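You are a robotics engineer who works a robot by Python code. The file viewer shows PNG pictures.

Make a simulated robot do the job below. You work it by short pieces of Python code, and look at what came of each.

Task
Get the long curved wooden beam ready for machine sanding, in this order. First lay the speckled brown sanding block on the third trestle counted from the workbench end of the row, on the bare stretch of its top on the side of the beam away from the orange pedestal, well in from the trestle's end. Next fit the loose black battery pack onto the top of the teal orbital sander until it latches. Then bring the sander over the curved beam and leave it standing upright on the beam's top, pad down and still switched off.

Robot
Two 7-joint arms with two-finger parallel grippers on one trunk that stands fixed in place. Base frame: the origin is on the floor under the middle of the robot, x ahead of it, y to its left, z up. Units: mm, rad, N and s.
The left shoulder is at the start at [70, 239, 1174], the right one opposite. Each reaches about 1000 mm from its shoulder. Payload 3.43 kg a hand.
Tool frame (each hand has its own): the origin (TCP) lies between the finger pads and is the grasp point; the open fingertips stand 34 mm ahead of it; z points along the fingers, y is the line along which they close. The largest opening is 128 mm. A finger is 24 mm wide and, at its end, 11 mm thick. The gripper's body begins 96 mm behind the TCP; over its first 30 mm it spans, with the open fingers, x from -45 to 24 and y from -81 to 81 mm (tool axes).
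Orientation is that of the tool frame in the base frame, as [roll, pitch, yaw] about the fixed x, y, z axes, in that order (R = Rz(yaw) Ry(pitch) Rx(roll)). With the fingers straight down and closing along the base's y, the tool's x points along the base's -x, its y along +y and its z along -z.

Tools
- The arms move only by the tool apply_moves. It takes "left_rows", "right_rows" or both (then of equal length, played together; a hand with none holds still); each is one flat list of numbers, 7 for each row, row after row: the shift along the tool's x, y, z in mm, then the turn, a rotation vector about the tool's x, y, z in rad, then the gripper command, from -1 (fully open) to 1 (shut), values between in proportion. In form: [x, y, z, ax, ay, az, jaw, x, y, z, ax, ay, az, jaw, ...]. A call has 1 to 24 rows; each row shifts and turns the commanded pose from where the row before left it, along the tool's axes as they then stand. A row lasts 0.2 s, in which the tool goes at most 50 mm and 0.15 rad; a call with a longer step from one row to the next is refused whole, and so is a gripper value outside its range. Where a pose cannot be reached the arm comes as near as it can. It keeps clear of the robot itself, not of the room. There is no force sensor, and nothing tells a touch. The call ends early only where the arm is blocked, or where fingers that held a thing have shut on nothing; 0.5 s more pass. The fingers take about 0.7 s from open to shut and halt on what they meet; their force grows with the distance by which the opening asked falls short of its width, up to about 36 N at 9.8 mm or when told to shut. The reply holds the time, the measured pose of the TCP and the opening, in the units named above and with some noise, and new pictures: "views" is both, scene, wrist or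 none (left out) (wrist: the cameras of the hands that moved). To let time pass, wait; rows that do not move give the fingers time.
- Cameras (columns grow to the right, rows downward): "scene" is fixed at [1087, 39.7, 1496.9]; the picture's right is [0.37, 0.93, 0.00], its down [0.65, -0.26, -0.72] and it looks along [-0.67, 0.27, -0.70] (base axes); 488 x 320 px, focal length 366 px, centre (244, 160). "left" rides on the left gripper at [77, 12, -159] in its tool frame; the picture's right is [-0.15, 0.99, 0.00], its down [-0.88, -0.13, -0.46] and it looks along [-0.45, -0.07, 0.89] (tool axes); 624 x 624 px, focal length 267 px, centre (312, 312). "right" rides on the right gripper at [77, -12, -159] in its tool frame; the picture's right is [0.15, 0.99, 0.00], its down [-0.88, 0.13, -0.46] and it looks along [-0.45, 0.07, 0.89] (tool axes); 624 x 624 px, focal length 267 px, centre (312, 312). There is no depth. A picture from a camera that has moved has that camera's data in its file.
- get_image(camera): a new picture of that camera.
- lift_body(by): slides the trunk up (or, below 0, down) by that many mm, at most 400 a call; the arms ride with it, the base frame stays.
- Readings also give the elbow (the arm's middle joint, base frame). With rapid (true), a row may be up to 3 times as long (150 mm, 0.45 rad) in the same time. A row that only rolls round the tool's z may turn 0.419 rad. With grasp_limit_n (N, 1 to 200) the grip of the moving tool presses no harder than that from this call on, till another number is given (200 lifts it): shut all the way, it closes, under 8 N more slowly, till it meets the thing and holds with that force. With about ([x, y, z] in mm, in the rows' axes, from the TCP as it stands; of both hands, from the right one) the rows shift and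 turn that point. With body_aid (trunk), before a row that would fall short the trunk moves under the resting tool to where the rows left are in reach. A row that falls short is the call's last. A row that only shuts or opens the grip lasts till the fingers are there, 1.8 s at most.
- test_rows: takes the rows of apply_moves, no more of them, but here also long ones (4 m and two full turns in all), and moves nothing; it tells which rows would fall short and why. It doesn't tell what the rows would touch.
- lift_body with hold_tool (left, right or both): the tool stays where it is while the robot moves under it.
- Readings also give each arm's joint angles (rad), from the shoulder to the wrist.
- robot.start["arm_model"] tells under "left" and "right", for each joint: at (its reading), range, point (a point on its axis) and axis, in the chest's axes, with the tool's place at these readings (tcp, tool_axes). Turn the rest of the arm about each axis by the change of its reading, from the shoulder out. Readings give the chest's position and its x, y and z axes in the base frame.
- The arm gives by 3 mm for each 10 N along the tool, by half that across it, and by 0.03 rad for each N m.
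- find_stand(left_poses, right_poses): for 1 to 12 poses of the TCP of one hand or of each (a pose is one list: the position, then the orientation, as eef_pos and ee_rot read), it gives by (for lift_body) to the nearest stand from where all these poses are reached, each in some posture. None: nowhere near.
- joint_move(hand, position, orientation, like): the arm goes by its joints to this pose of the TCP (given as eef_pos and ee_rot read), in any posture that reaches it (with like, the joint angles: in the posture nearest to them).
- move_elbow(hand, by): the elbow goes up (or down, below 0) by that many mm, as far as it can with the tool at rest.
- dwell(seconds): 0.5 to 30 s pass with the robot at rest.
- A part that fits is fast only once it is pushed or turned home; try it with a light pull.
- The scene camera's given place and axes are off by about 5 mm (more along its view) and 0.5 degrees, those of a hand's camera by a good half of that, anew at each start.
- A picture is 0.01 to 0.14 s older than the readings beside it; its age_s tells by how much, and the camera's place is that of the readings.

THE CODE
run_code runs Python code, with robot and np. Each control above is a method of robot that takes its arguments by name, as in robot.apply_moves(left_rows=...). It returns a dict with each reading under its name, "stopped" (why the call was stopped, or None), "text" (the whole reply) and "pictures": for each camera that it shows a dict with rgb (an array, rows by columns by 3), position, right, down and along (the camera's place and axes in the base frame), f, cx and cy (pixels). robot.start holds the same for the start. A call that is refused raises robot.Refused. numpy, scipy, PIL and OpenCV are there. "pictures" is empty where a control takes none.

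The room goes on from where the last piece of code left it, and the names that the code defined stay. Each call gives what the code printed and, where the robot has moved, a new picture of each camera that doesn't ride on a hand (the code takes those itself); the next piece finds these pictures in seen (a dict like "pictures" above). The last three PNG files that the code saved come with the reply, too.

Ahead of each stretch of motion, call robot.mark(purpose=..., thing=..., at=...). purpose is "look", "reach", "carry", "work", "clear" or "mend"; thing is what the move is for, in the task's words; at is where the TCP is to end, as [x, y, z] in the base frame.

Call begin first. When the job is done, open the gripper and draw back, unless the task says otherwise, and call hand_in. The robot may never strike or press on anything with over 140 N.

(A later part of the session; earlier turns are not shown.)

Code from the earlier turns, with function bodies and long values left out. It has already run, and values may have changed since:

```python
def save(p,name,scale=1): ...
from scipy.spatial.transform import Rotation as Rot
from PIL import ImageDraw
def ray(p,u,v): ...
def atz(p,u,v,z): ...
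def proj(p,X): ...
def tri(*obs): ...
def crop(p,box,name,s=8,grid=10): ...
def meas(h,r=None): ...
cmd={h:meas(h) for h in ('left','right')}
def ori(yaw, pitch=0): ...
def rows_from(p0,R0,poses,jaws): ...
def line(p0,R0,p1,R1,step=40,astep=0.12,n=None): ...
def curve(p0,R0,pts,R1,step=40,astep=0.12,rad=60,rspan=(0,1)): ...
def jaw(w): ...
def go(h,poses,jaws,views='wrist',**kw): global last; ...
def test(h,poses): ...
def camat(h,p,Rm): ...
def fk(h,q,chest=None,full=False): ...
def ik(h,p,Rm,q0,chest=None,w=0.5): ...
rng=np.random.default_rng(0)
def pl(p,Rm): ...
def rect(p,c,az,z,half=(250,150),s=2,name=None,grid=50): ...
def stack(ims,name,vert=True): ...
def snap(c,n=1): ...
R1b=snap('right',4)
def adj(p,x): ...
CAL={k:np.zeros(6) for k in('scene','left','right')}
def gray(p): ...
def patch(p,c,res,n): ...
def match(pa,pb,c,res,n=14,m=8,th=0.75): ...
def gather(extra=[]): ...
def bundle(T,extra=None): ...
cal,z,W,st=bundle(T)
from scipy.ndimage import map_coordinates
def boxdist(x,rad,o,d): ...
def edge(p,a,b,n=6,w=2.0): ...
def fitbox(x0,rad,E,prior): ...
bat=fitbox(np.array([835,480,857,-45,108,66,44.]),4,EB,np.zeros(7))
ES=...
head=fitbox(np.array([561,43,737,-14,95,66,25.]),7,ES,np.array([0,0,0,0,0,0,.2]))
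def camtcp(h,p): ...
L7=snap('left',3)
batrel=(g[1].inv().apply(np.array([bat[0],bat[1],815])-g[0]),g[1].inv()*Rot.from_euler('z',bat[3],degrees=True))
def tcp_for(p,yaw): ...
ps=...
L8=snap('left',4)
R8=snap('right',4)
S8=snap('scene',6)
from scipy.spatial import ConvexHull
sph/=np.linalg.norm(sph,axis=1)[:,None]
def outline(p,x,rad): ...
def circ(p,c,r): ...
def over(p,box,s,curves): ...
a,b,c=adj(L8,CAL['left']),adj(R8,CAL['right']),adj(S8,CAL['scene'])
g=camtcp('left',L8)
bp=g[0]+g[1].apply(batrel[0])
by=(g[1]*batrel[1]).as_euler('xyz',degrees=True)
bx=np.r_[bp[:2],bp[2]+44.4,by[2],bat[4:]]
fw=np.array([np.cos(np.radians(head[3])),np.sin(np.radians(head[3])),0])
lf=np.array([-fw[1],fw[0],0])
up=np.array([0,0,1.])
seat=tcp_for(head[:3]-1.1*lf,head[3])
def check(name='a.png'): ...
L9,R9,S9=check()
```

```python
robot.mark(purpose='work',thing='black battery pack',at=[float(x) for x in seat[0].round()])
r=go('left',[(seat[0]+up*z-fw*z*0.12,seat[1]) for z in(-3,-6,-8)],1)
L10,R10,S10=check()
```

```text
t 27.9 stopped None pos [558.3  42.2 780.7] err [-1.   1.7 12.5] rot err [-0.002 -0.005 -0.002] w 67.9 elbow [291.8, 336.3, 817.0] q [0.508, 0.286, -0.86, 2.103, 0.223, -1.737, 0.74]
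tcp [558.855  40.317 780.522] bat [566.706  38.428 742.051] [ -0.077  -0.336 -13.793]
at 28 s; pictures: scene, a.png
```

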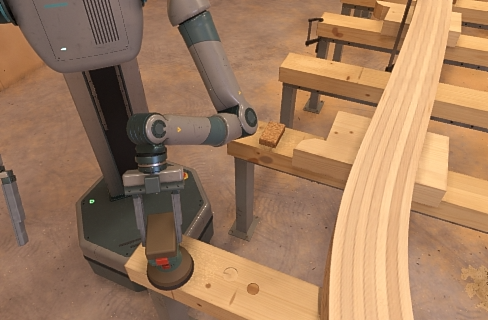

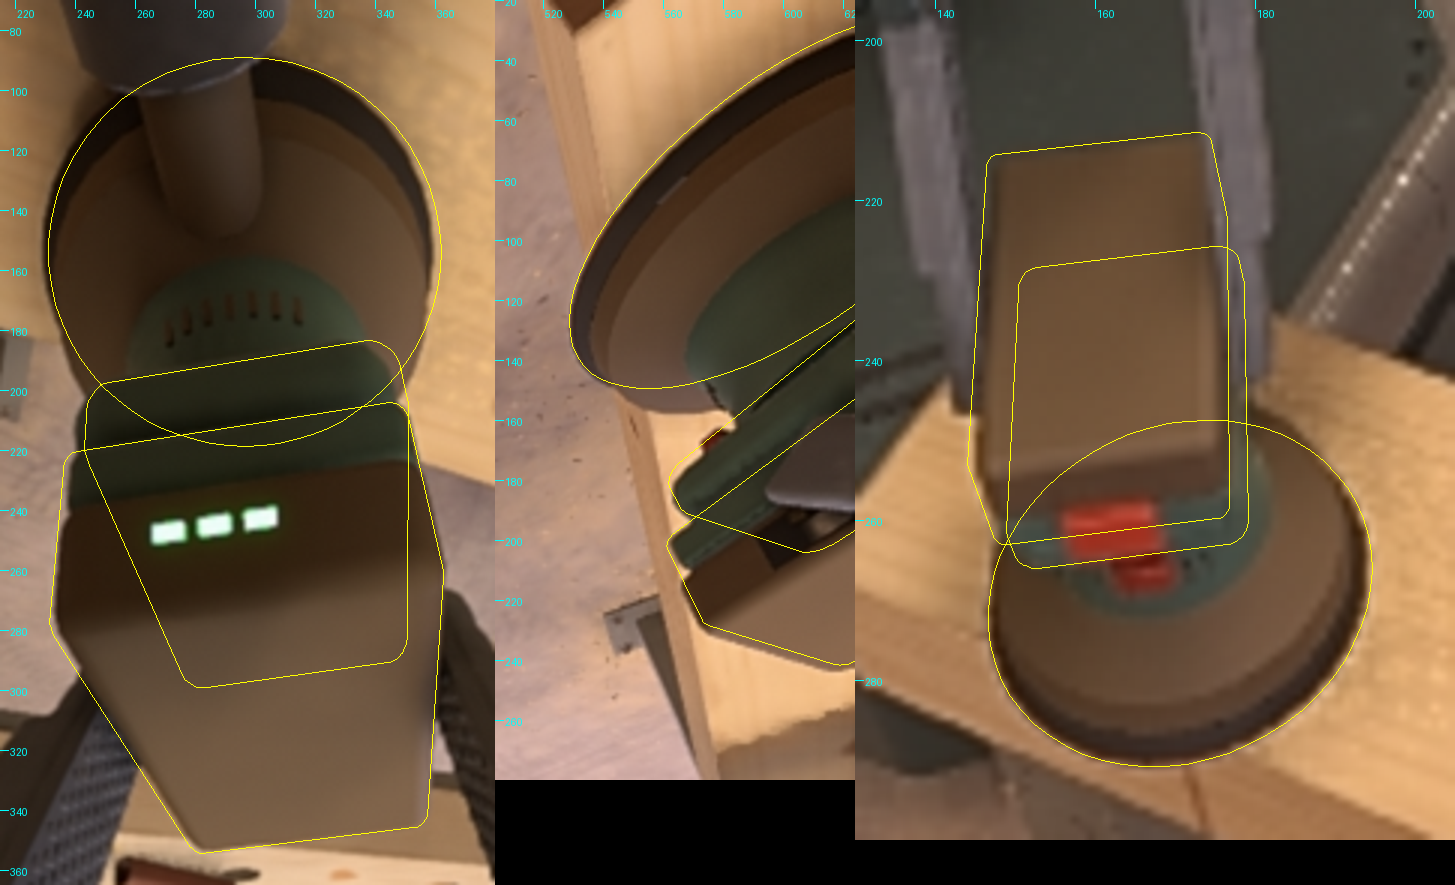

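```python
robot.mark(purpose='work',thing='black battery pack',at=[558,41,790])
r=go('left',[(seat[0]+up*z,seat[1]) for z in(0,5,9,13)],1)
L11,R11,S11=check()
stack([crop(p,(504,20,624,280),None,4,20) for p in(R10,R11)],'b.png',False)
```

```text
t 29.1 stopped None pos [558.1  42.  788.7] err [-0.2  1.3 -0.5] rot err [-0.001 -0.003 -0.002] w 67.7 elbow [295.4, 335.5, 820.1] q [0.517, 0.281, -0.855, 2.124, 0.229, -1.768, 0.742]
tcp [557.305  41.24  788.557] bat [565.041  39.458 750.058] [  0.03   -0.131 -13.762]
at 29 s; pictures: scene, a.png, b.png
```

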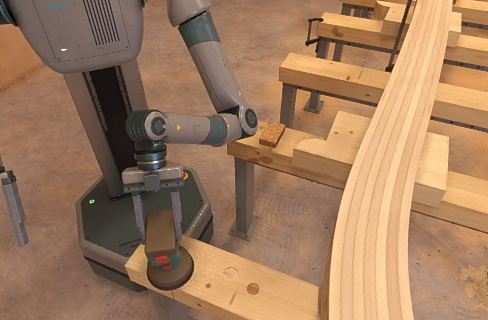

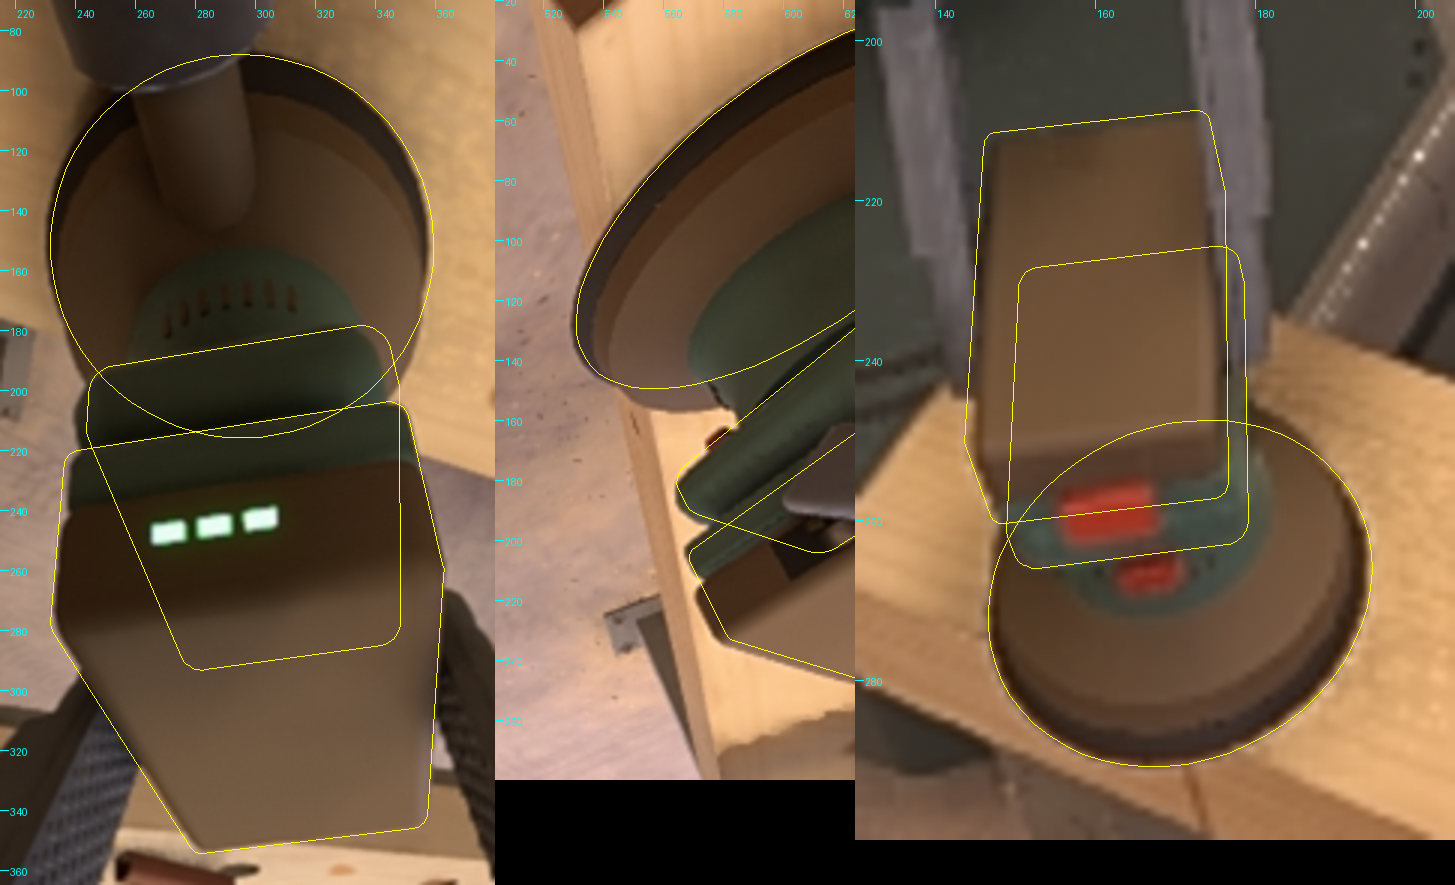

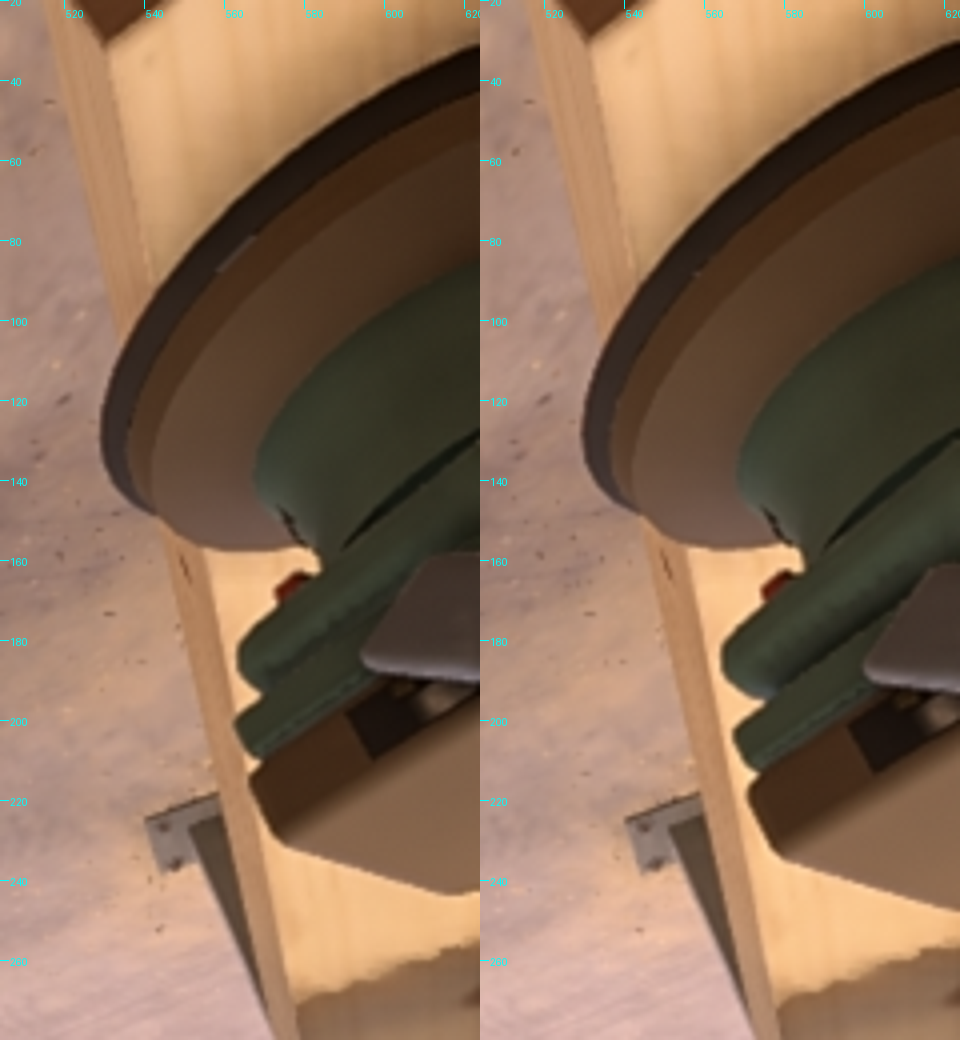

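```python
stack([crop(p,(135,200,200,295),None,6,20) for p in(S8,S9,S10,S11)],'a.png',False)
def bright(p,g=0.6):
    q=dict(p);q['rgb']=255*(np.asarray(p['rgb'])/255.)**g;return q
stack([rect(bright(adj(p,CAL['left'])),head[:2]-50*fw[:2],head[3]+90,670,(55,130),4,grid=20) for p in(L8,L9,L10,L11)],'b.png',False)
stack([crop(bright(p),(544,130,624,250),None,6,20) for p in(R8,R9,R10,R11)],'c.png',False)
for p in (R8,R9,R10,R11): print(p['position'],p['along'])
```

```text
[ 405.9 -267.4 1012.6] [ 0.89  -0.025 -0.455]
[ 405.3 -266.3 1012.6] [ 0.89  -0.026 -0.455]
[ 404.8 -266.3 1012.5] [ 0.89  -0.026 -0.454]
[ 405.6 -267.8 1012. ] [ 0.89  -0.027 -0.455]
at 29 s; pictures: a.png, b.png, c.png
```

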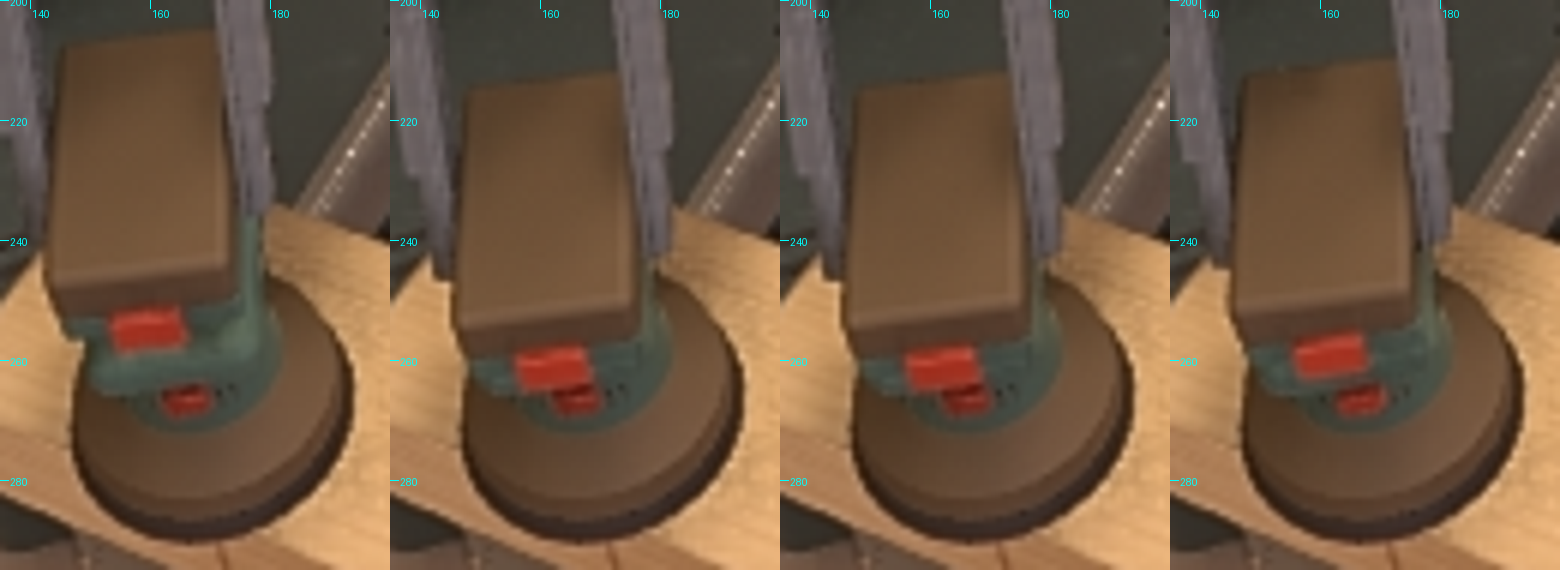

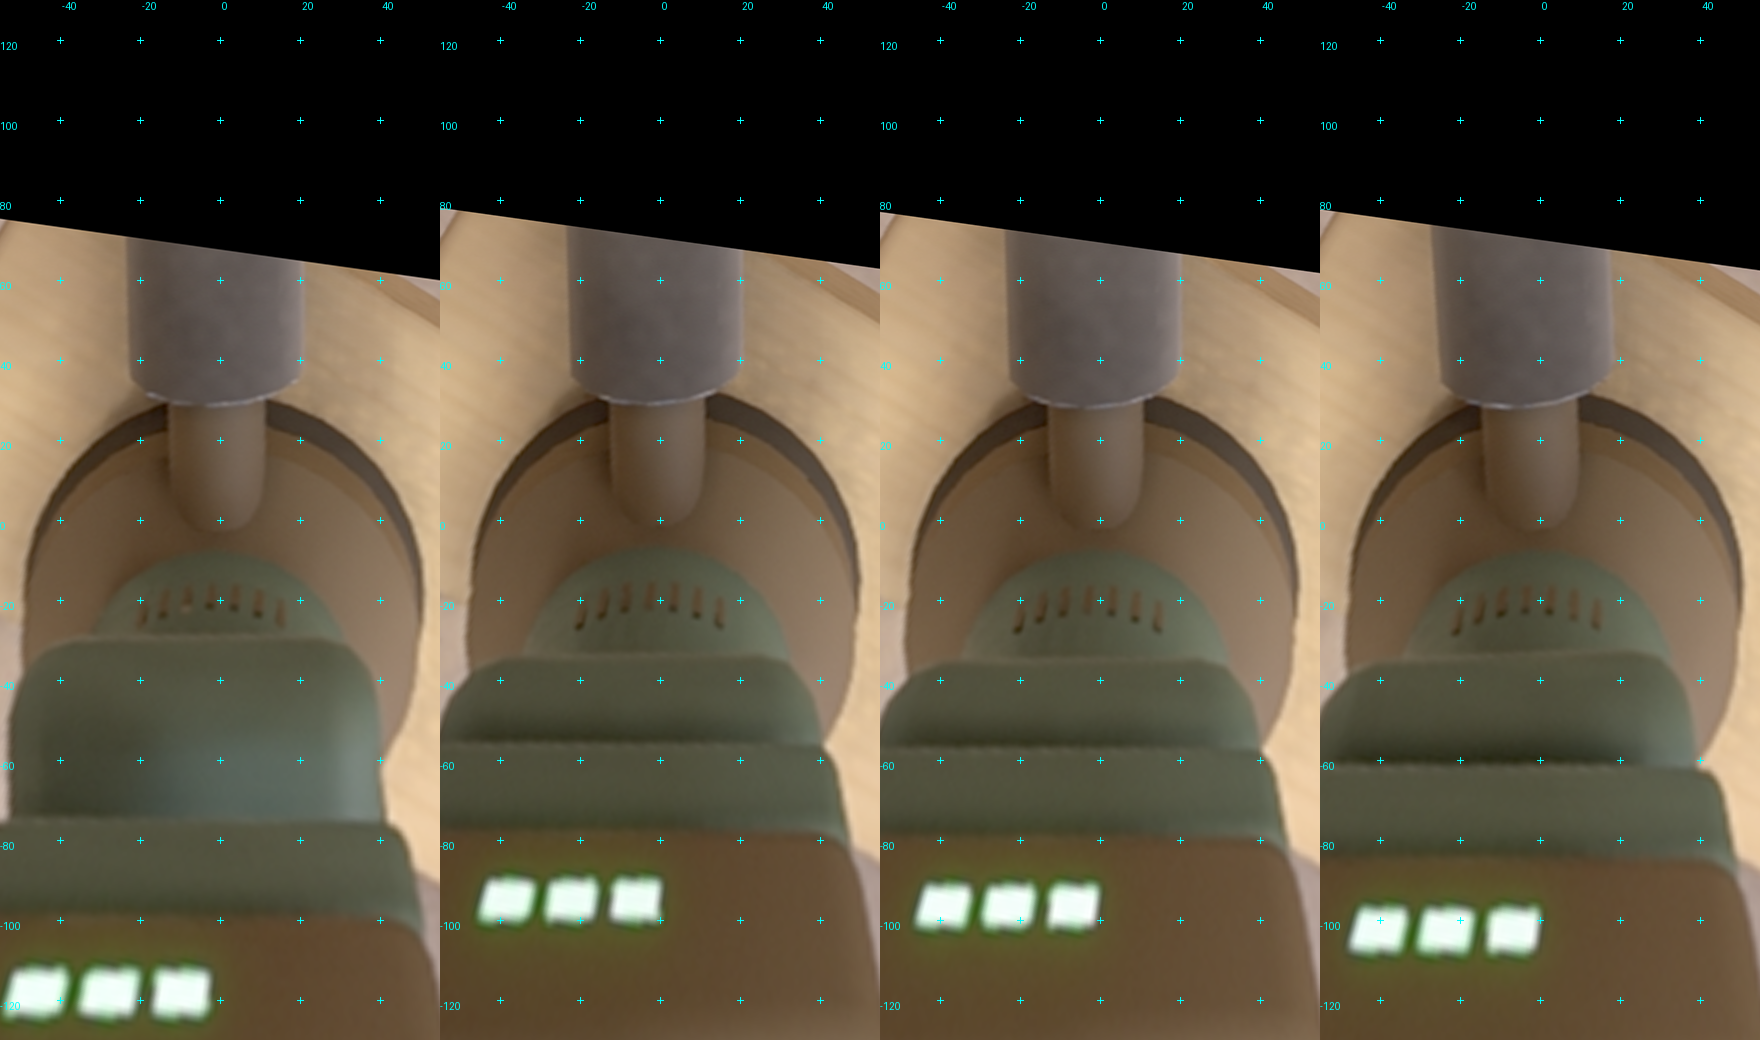

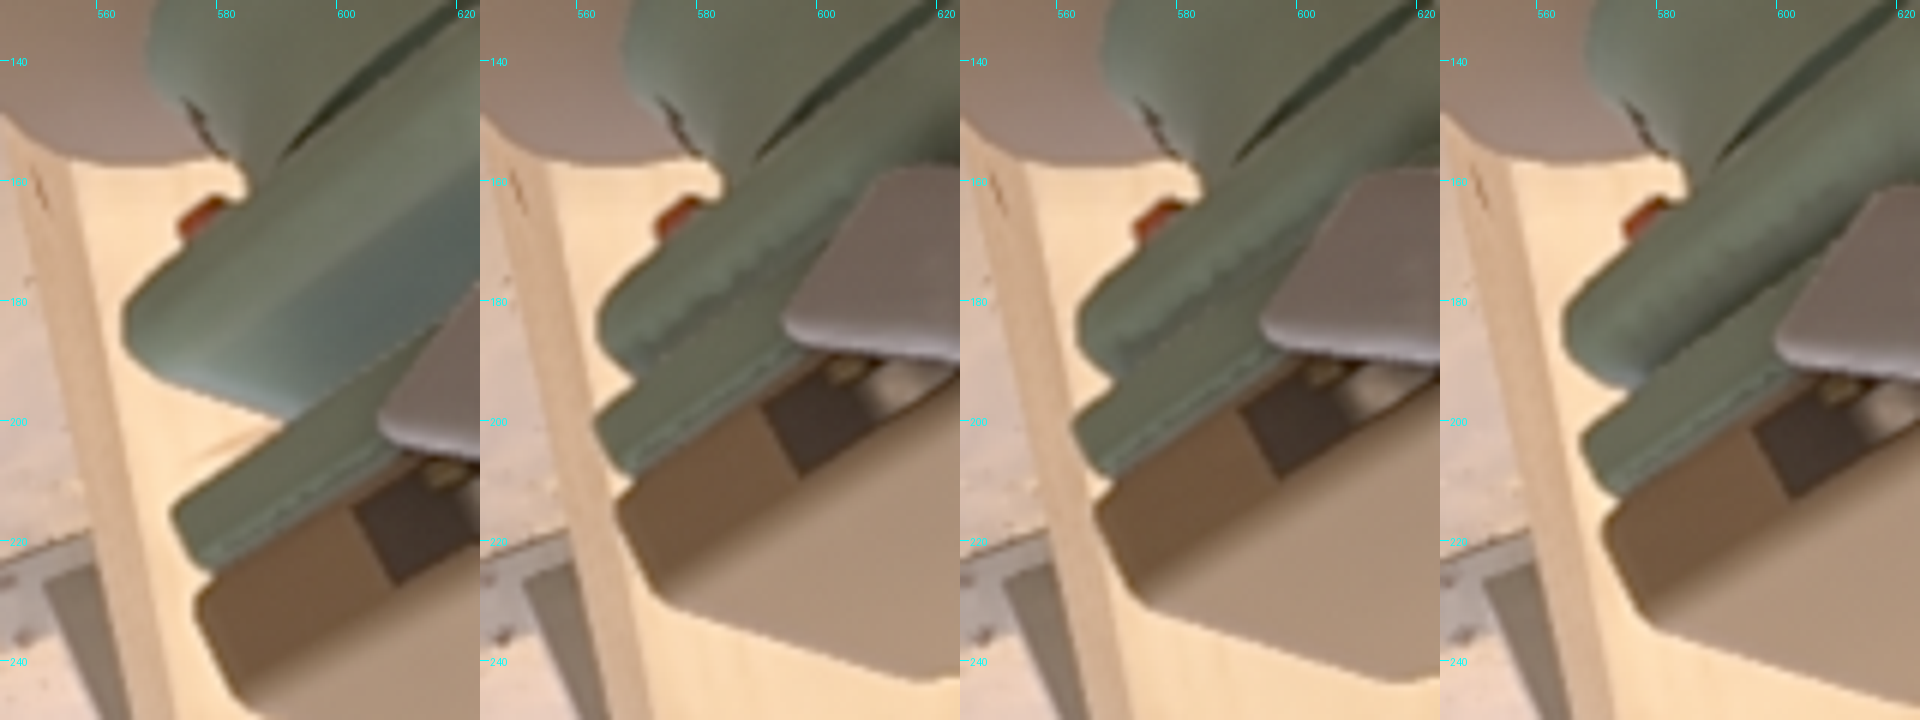

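```python
robot.mark(purpose='work',thing='black battery pack',at=[558,41,780])
head[3]=-11.7
seat=tcp_for(head[:3]-0.6*lf,head[3])
r=go('left',line(*cmd['left'],seat[0]+up*45,seat[1],n=2),1)
L12,R12,S12=check()
a=bright(adj(L12,CAL['left']));g=camtcp('left',L12);bp=g[0]+g[1].apply(batrel[0])
stack([rect(a,head[:2],head[3]+90,z,(60,80),6,grid=10) for z in(733,bp[2]+41)],'b.png',False)
```

```text
t 30.0 stopped None pos [559.6  42.9 820.2] err [ 1.2  2.  -1. ] rot err [ 0.002  0.001 -0.002] w 67.7 elbow [312.7, 322.3, 828.3] q [0.559, 0.251, -0.829, 2.161, 0.244, -1.873, 0.763]
tcp [557.782  41.284 819.541] bat [565.374  39.733 781.003] [ -0.088   0.15  -11.771]
at 30 s; pictures: scene, a.png, b.png
```

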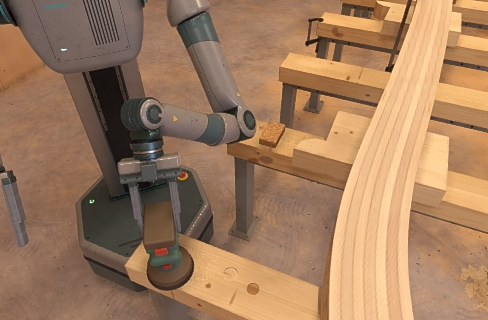

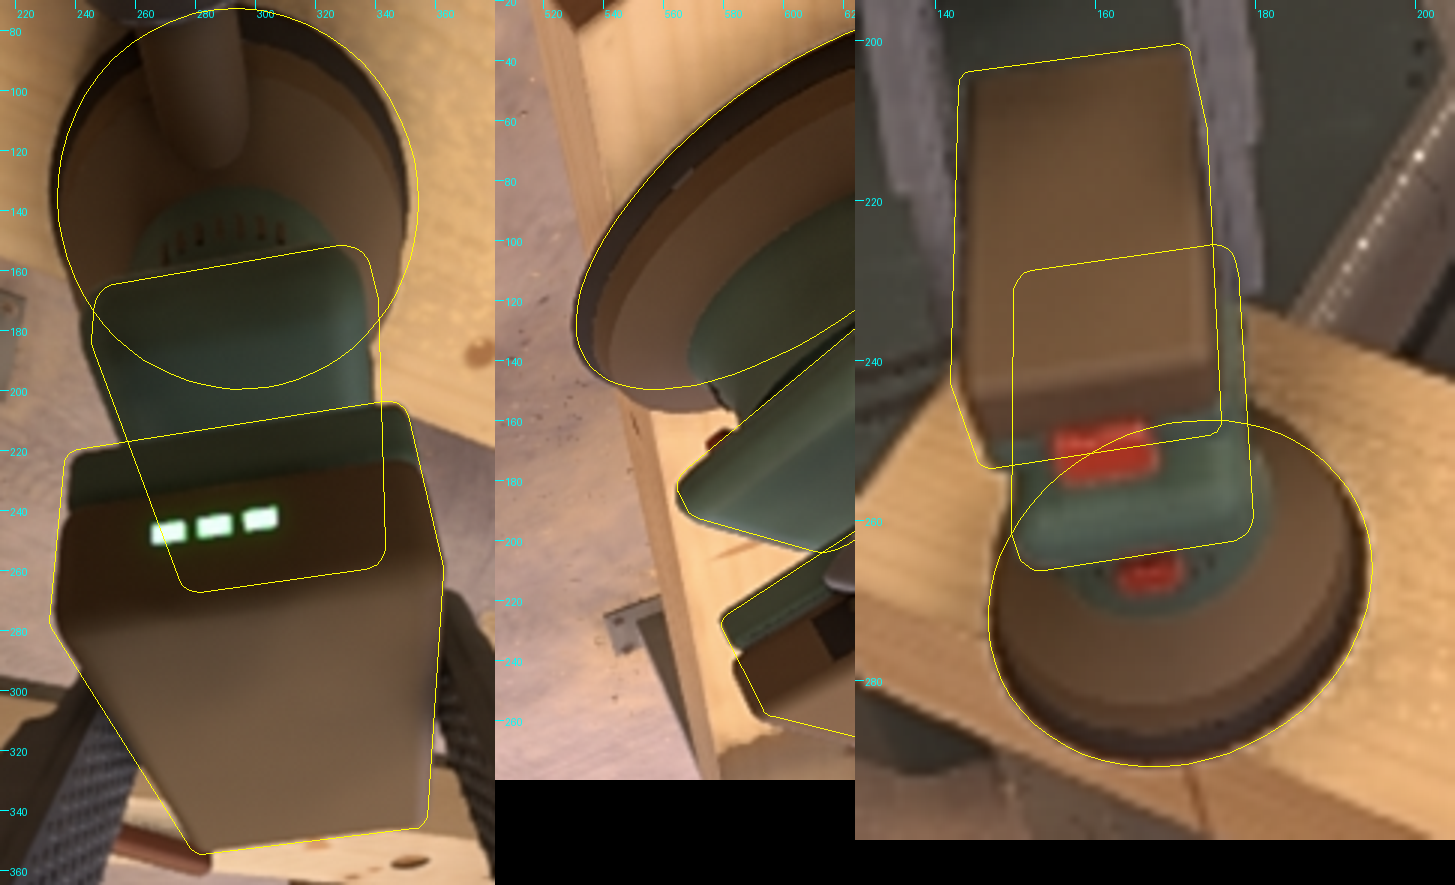

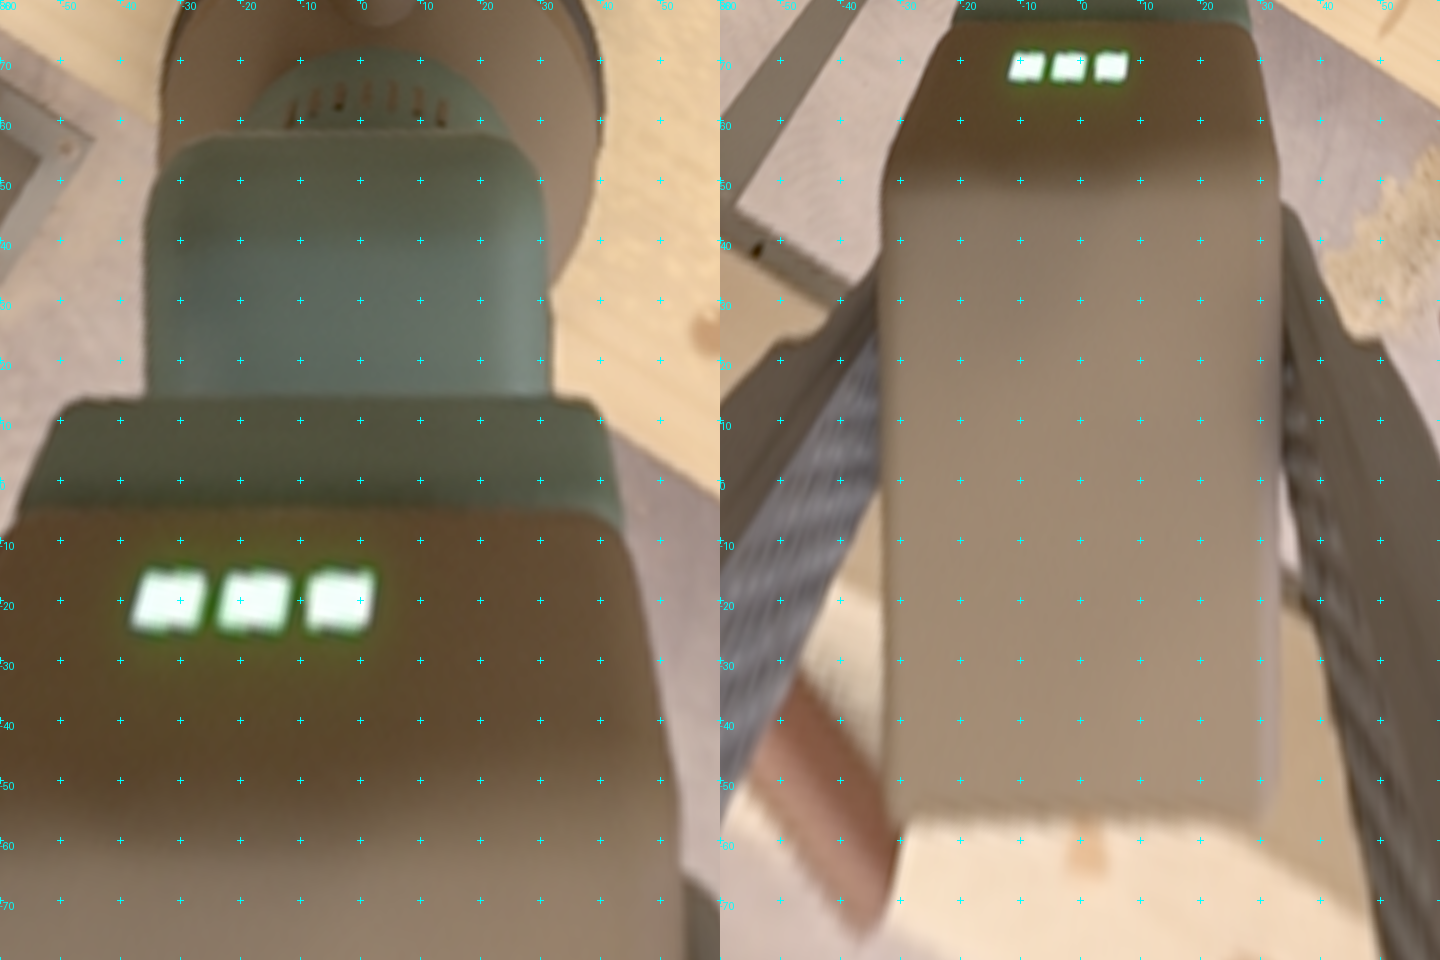

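```python
fw=np.array([np.cos(np.radians(head[3])),np.sin(np.radians(head[3])),0]);lf=np.array([-fw[1],fw[0],0])
head[:3]-=1.9*lf
seat=tcp_for([head[0],head[1],742],head[3])
cmd['left']=(camtcp('left',L12)[0]+up*0.7,cmd['left'][1])
r=go('left',[(seat[0]+up*z-fw*min(z,0)*0.07,seat[1]) for z in(20,7,1,-4,-9,-13,-15,-15)],1)
L13,R13,S13=check()
```

```text
t 31.8 stopped None pos [559.3  42.3 780.6] err [ 0.1  2.9 15.1] rot err [-0.004 -0.012 -0.   ] w 67.8 elbow [290.1, 329.1, 818.4] q [0.503, 0.276, -0.862, 2.1, 0.192, -1.745, 0.766]
tcp [559.058  40.533 780.392] bat [567.235  38.87  741.979] [ -0.104  -0.737 -11.63 ]
at 32 s; pictures: scene, a.png
```

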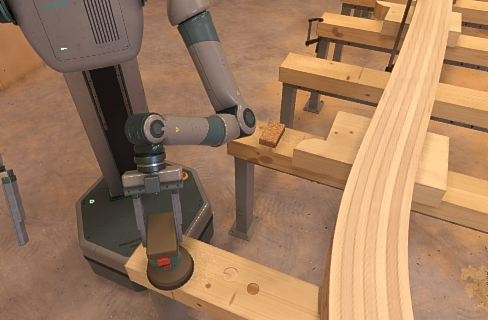

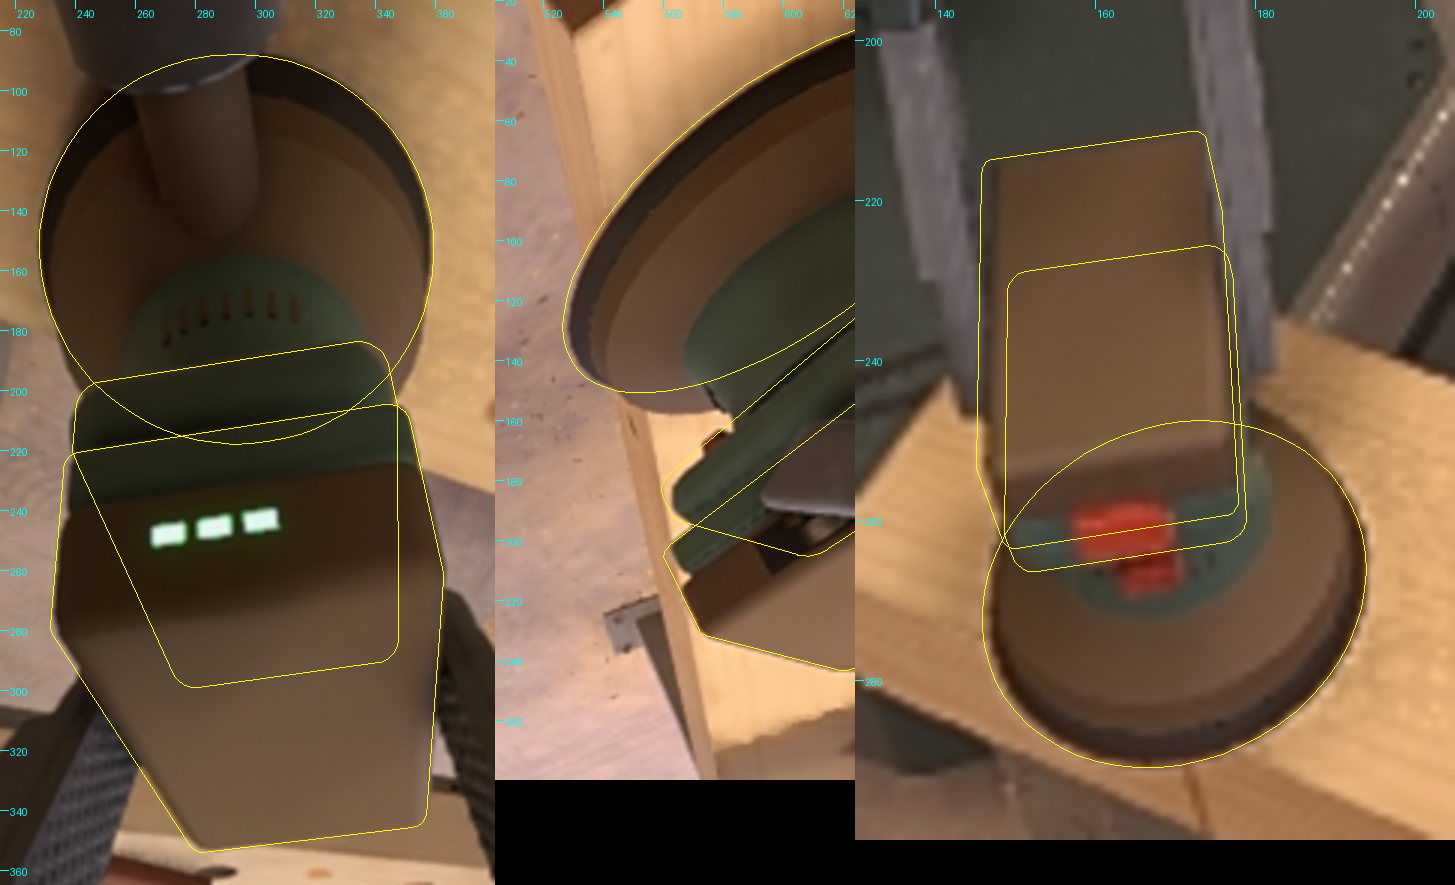

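```python
robot.mark(purpose='work',thing='black battery pack',at=[558,40,790])
r=go('left',[(seat[0]+up*z,seat[1]) for z in(-6,0,4,8,11)],1)
L14,R14,S14=check()
stack([crop(p,(504,20,624,280),None,4,20) for p in(R13,R14)],'b.png',False)
```

```text
t 33.2 stopped None pos [559.8  41.  791.8] err [1.7 1.4 0.3] rot err [ 0.001 -0.002  0.   ] w 67.9 elbow [297.4, 330.5, 819.0] q [0.52, 0.264, -0.855, 2.122, 0.206, -1.796, 0.766]
tcp [559.049  38.237 791.804] bat [566.855  36.726 753.308] [  0.049  -0.15  -11.835]
at 33 s; pictures: scene, a.png, b.png
```

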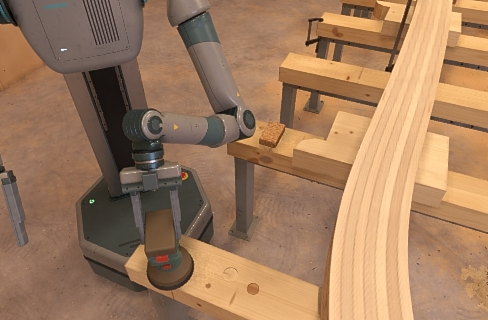

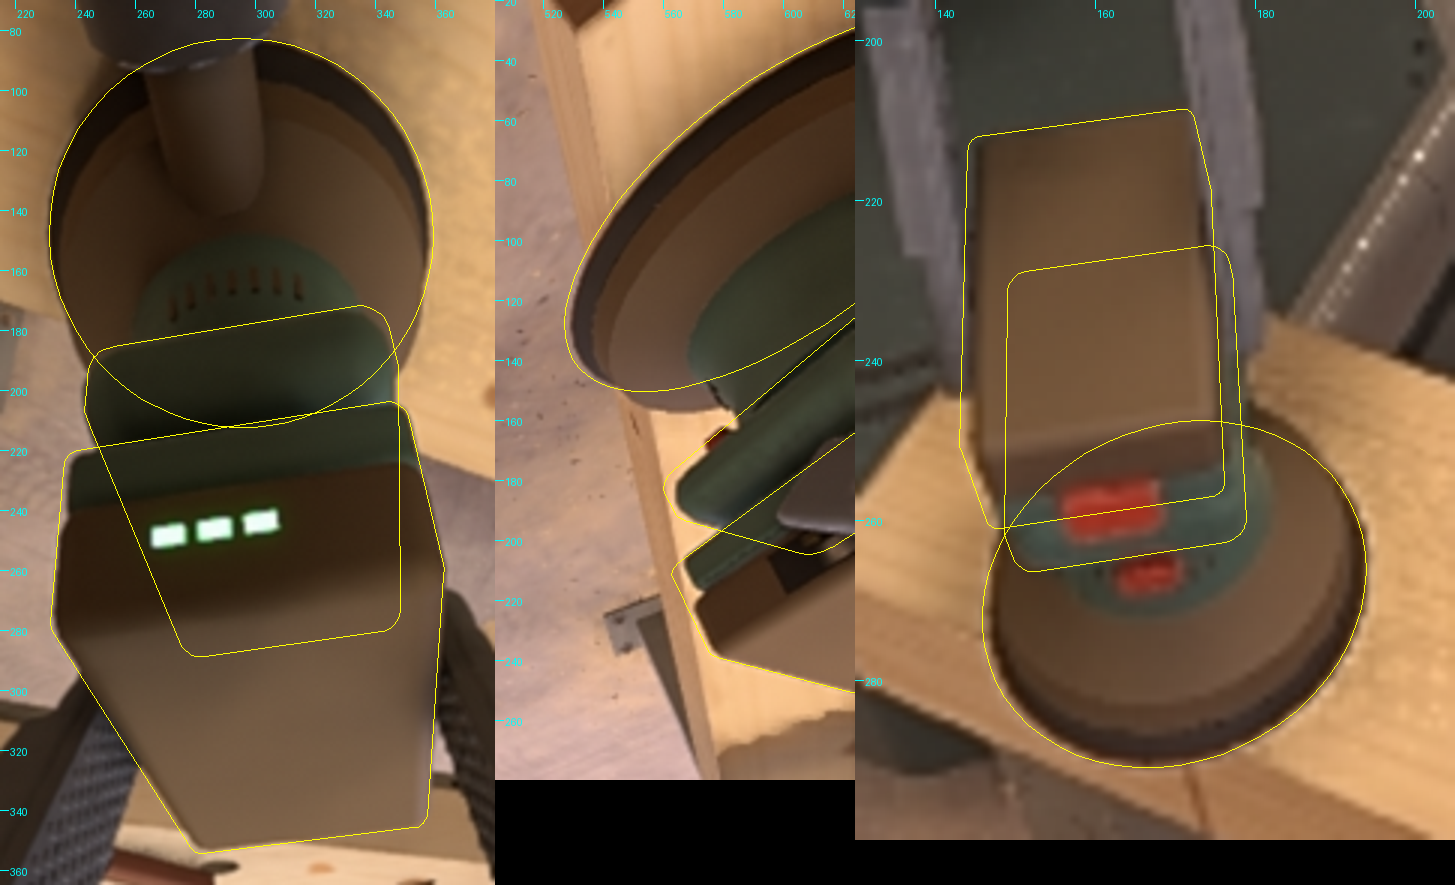

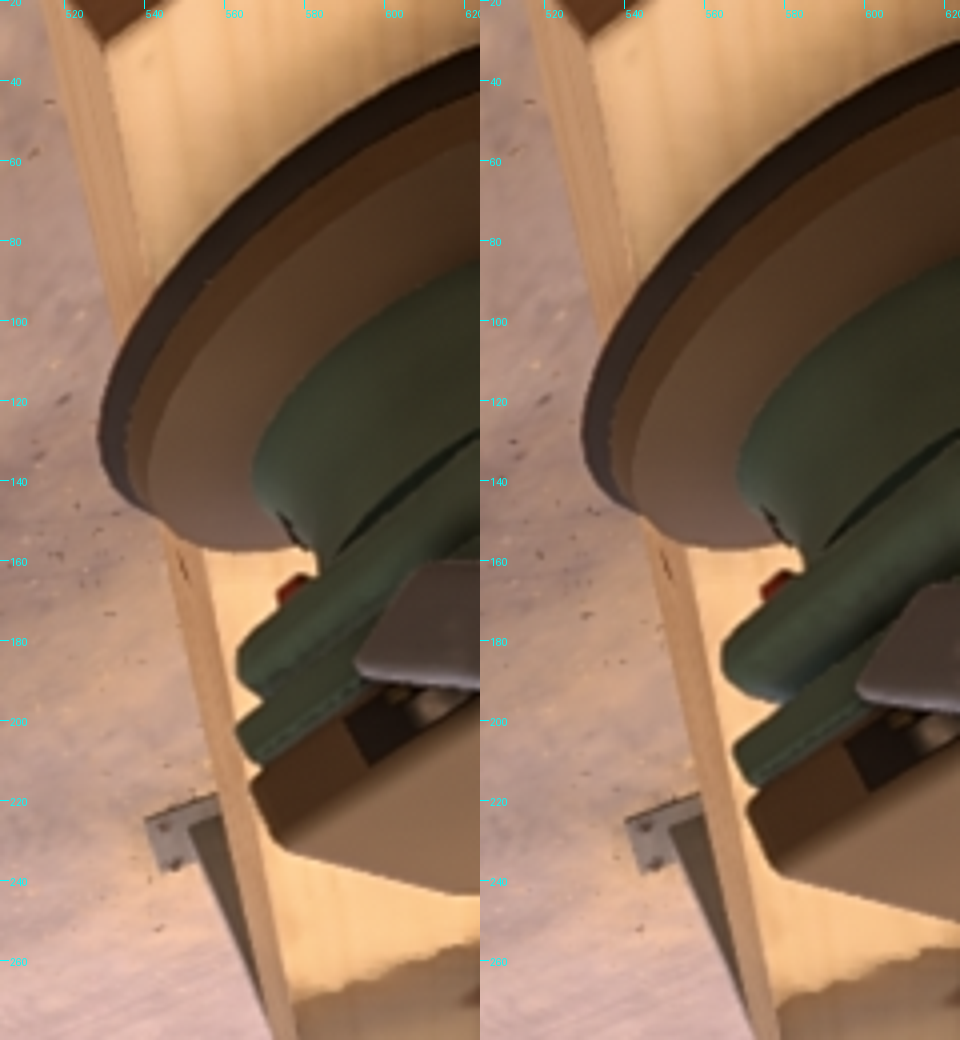

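```python
a,s=W['L5'],W['S'];r1=W['R1']
crop(bright(R1b),(544,120,624,220),'a.png',10)
def ctr(p,c,r0_,r1_,angs):
    out=[]
    for t in np.radians(angs):
        d=np.array([np.cos(t),np.sin(t)]);ss=np.arange(r0_,r1_,.1);Q=np.array(c)+ss[:,None]*d-.5
        I=np.stack([map_coordinates(np.asarray(p['rgb'],float)[...,ch],[Q[:,1],Q[:,0]],order=3) for ch in range(3)],1)
        out.append(np.array(c)+d*ss[np.linalg.norm(np.gradient(I,axis=0),axis=1).argmax()])
    return out
for rad in (5,7,9,11):
    h=fitbox(np.array([561,43,737,-14,95,66,25.]),rad,ES,np.array([0,0,0,0,0,0,.2]))
stack([crop(bright(p),(160,205,190,260),None,14,10) for p in(S8,S11,S12,S14)],'b.png',False)
stack([crop(bright(p,.5),(225,165,375,260),None,6,20) for p in(L9,L10,L13)],'c.png')
```

```text
[566.3  40.  736.9 -13.7  96.   68.2  23.3] [-0.  -0.1 -0.   0.  -0.2 -0.1 -0.1  0.2  0.1  0.1  0.1  0.1]
[566.2  40.  737.6 -13.7  96.7  68.5  24.4] [-0.1 -0.  -0.1 -0.1 -0.1 -0.1 -0.   0.2  0.1  0.1  0.   0.1]
[566.2  40.  738.4 -13.7  97.3  68.7  25.5] [-0.1 -0.  -0.1 -0.1 -0.1 -0.   0.1  0.2  0.1  0.1 -0.   0.1]
[566.2  40.  739.2 -13.7  98.   69.   26.6] [-0.1 -0.  -0.1 -0.2 -0.   0.   0.1  0.3  0.2  0.1 -0.1  0. ]
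at 33 s; pictures: a.png, b.png, c.png
```

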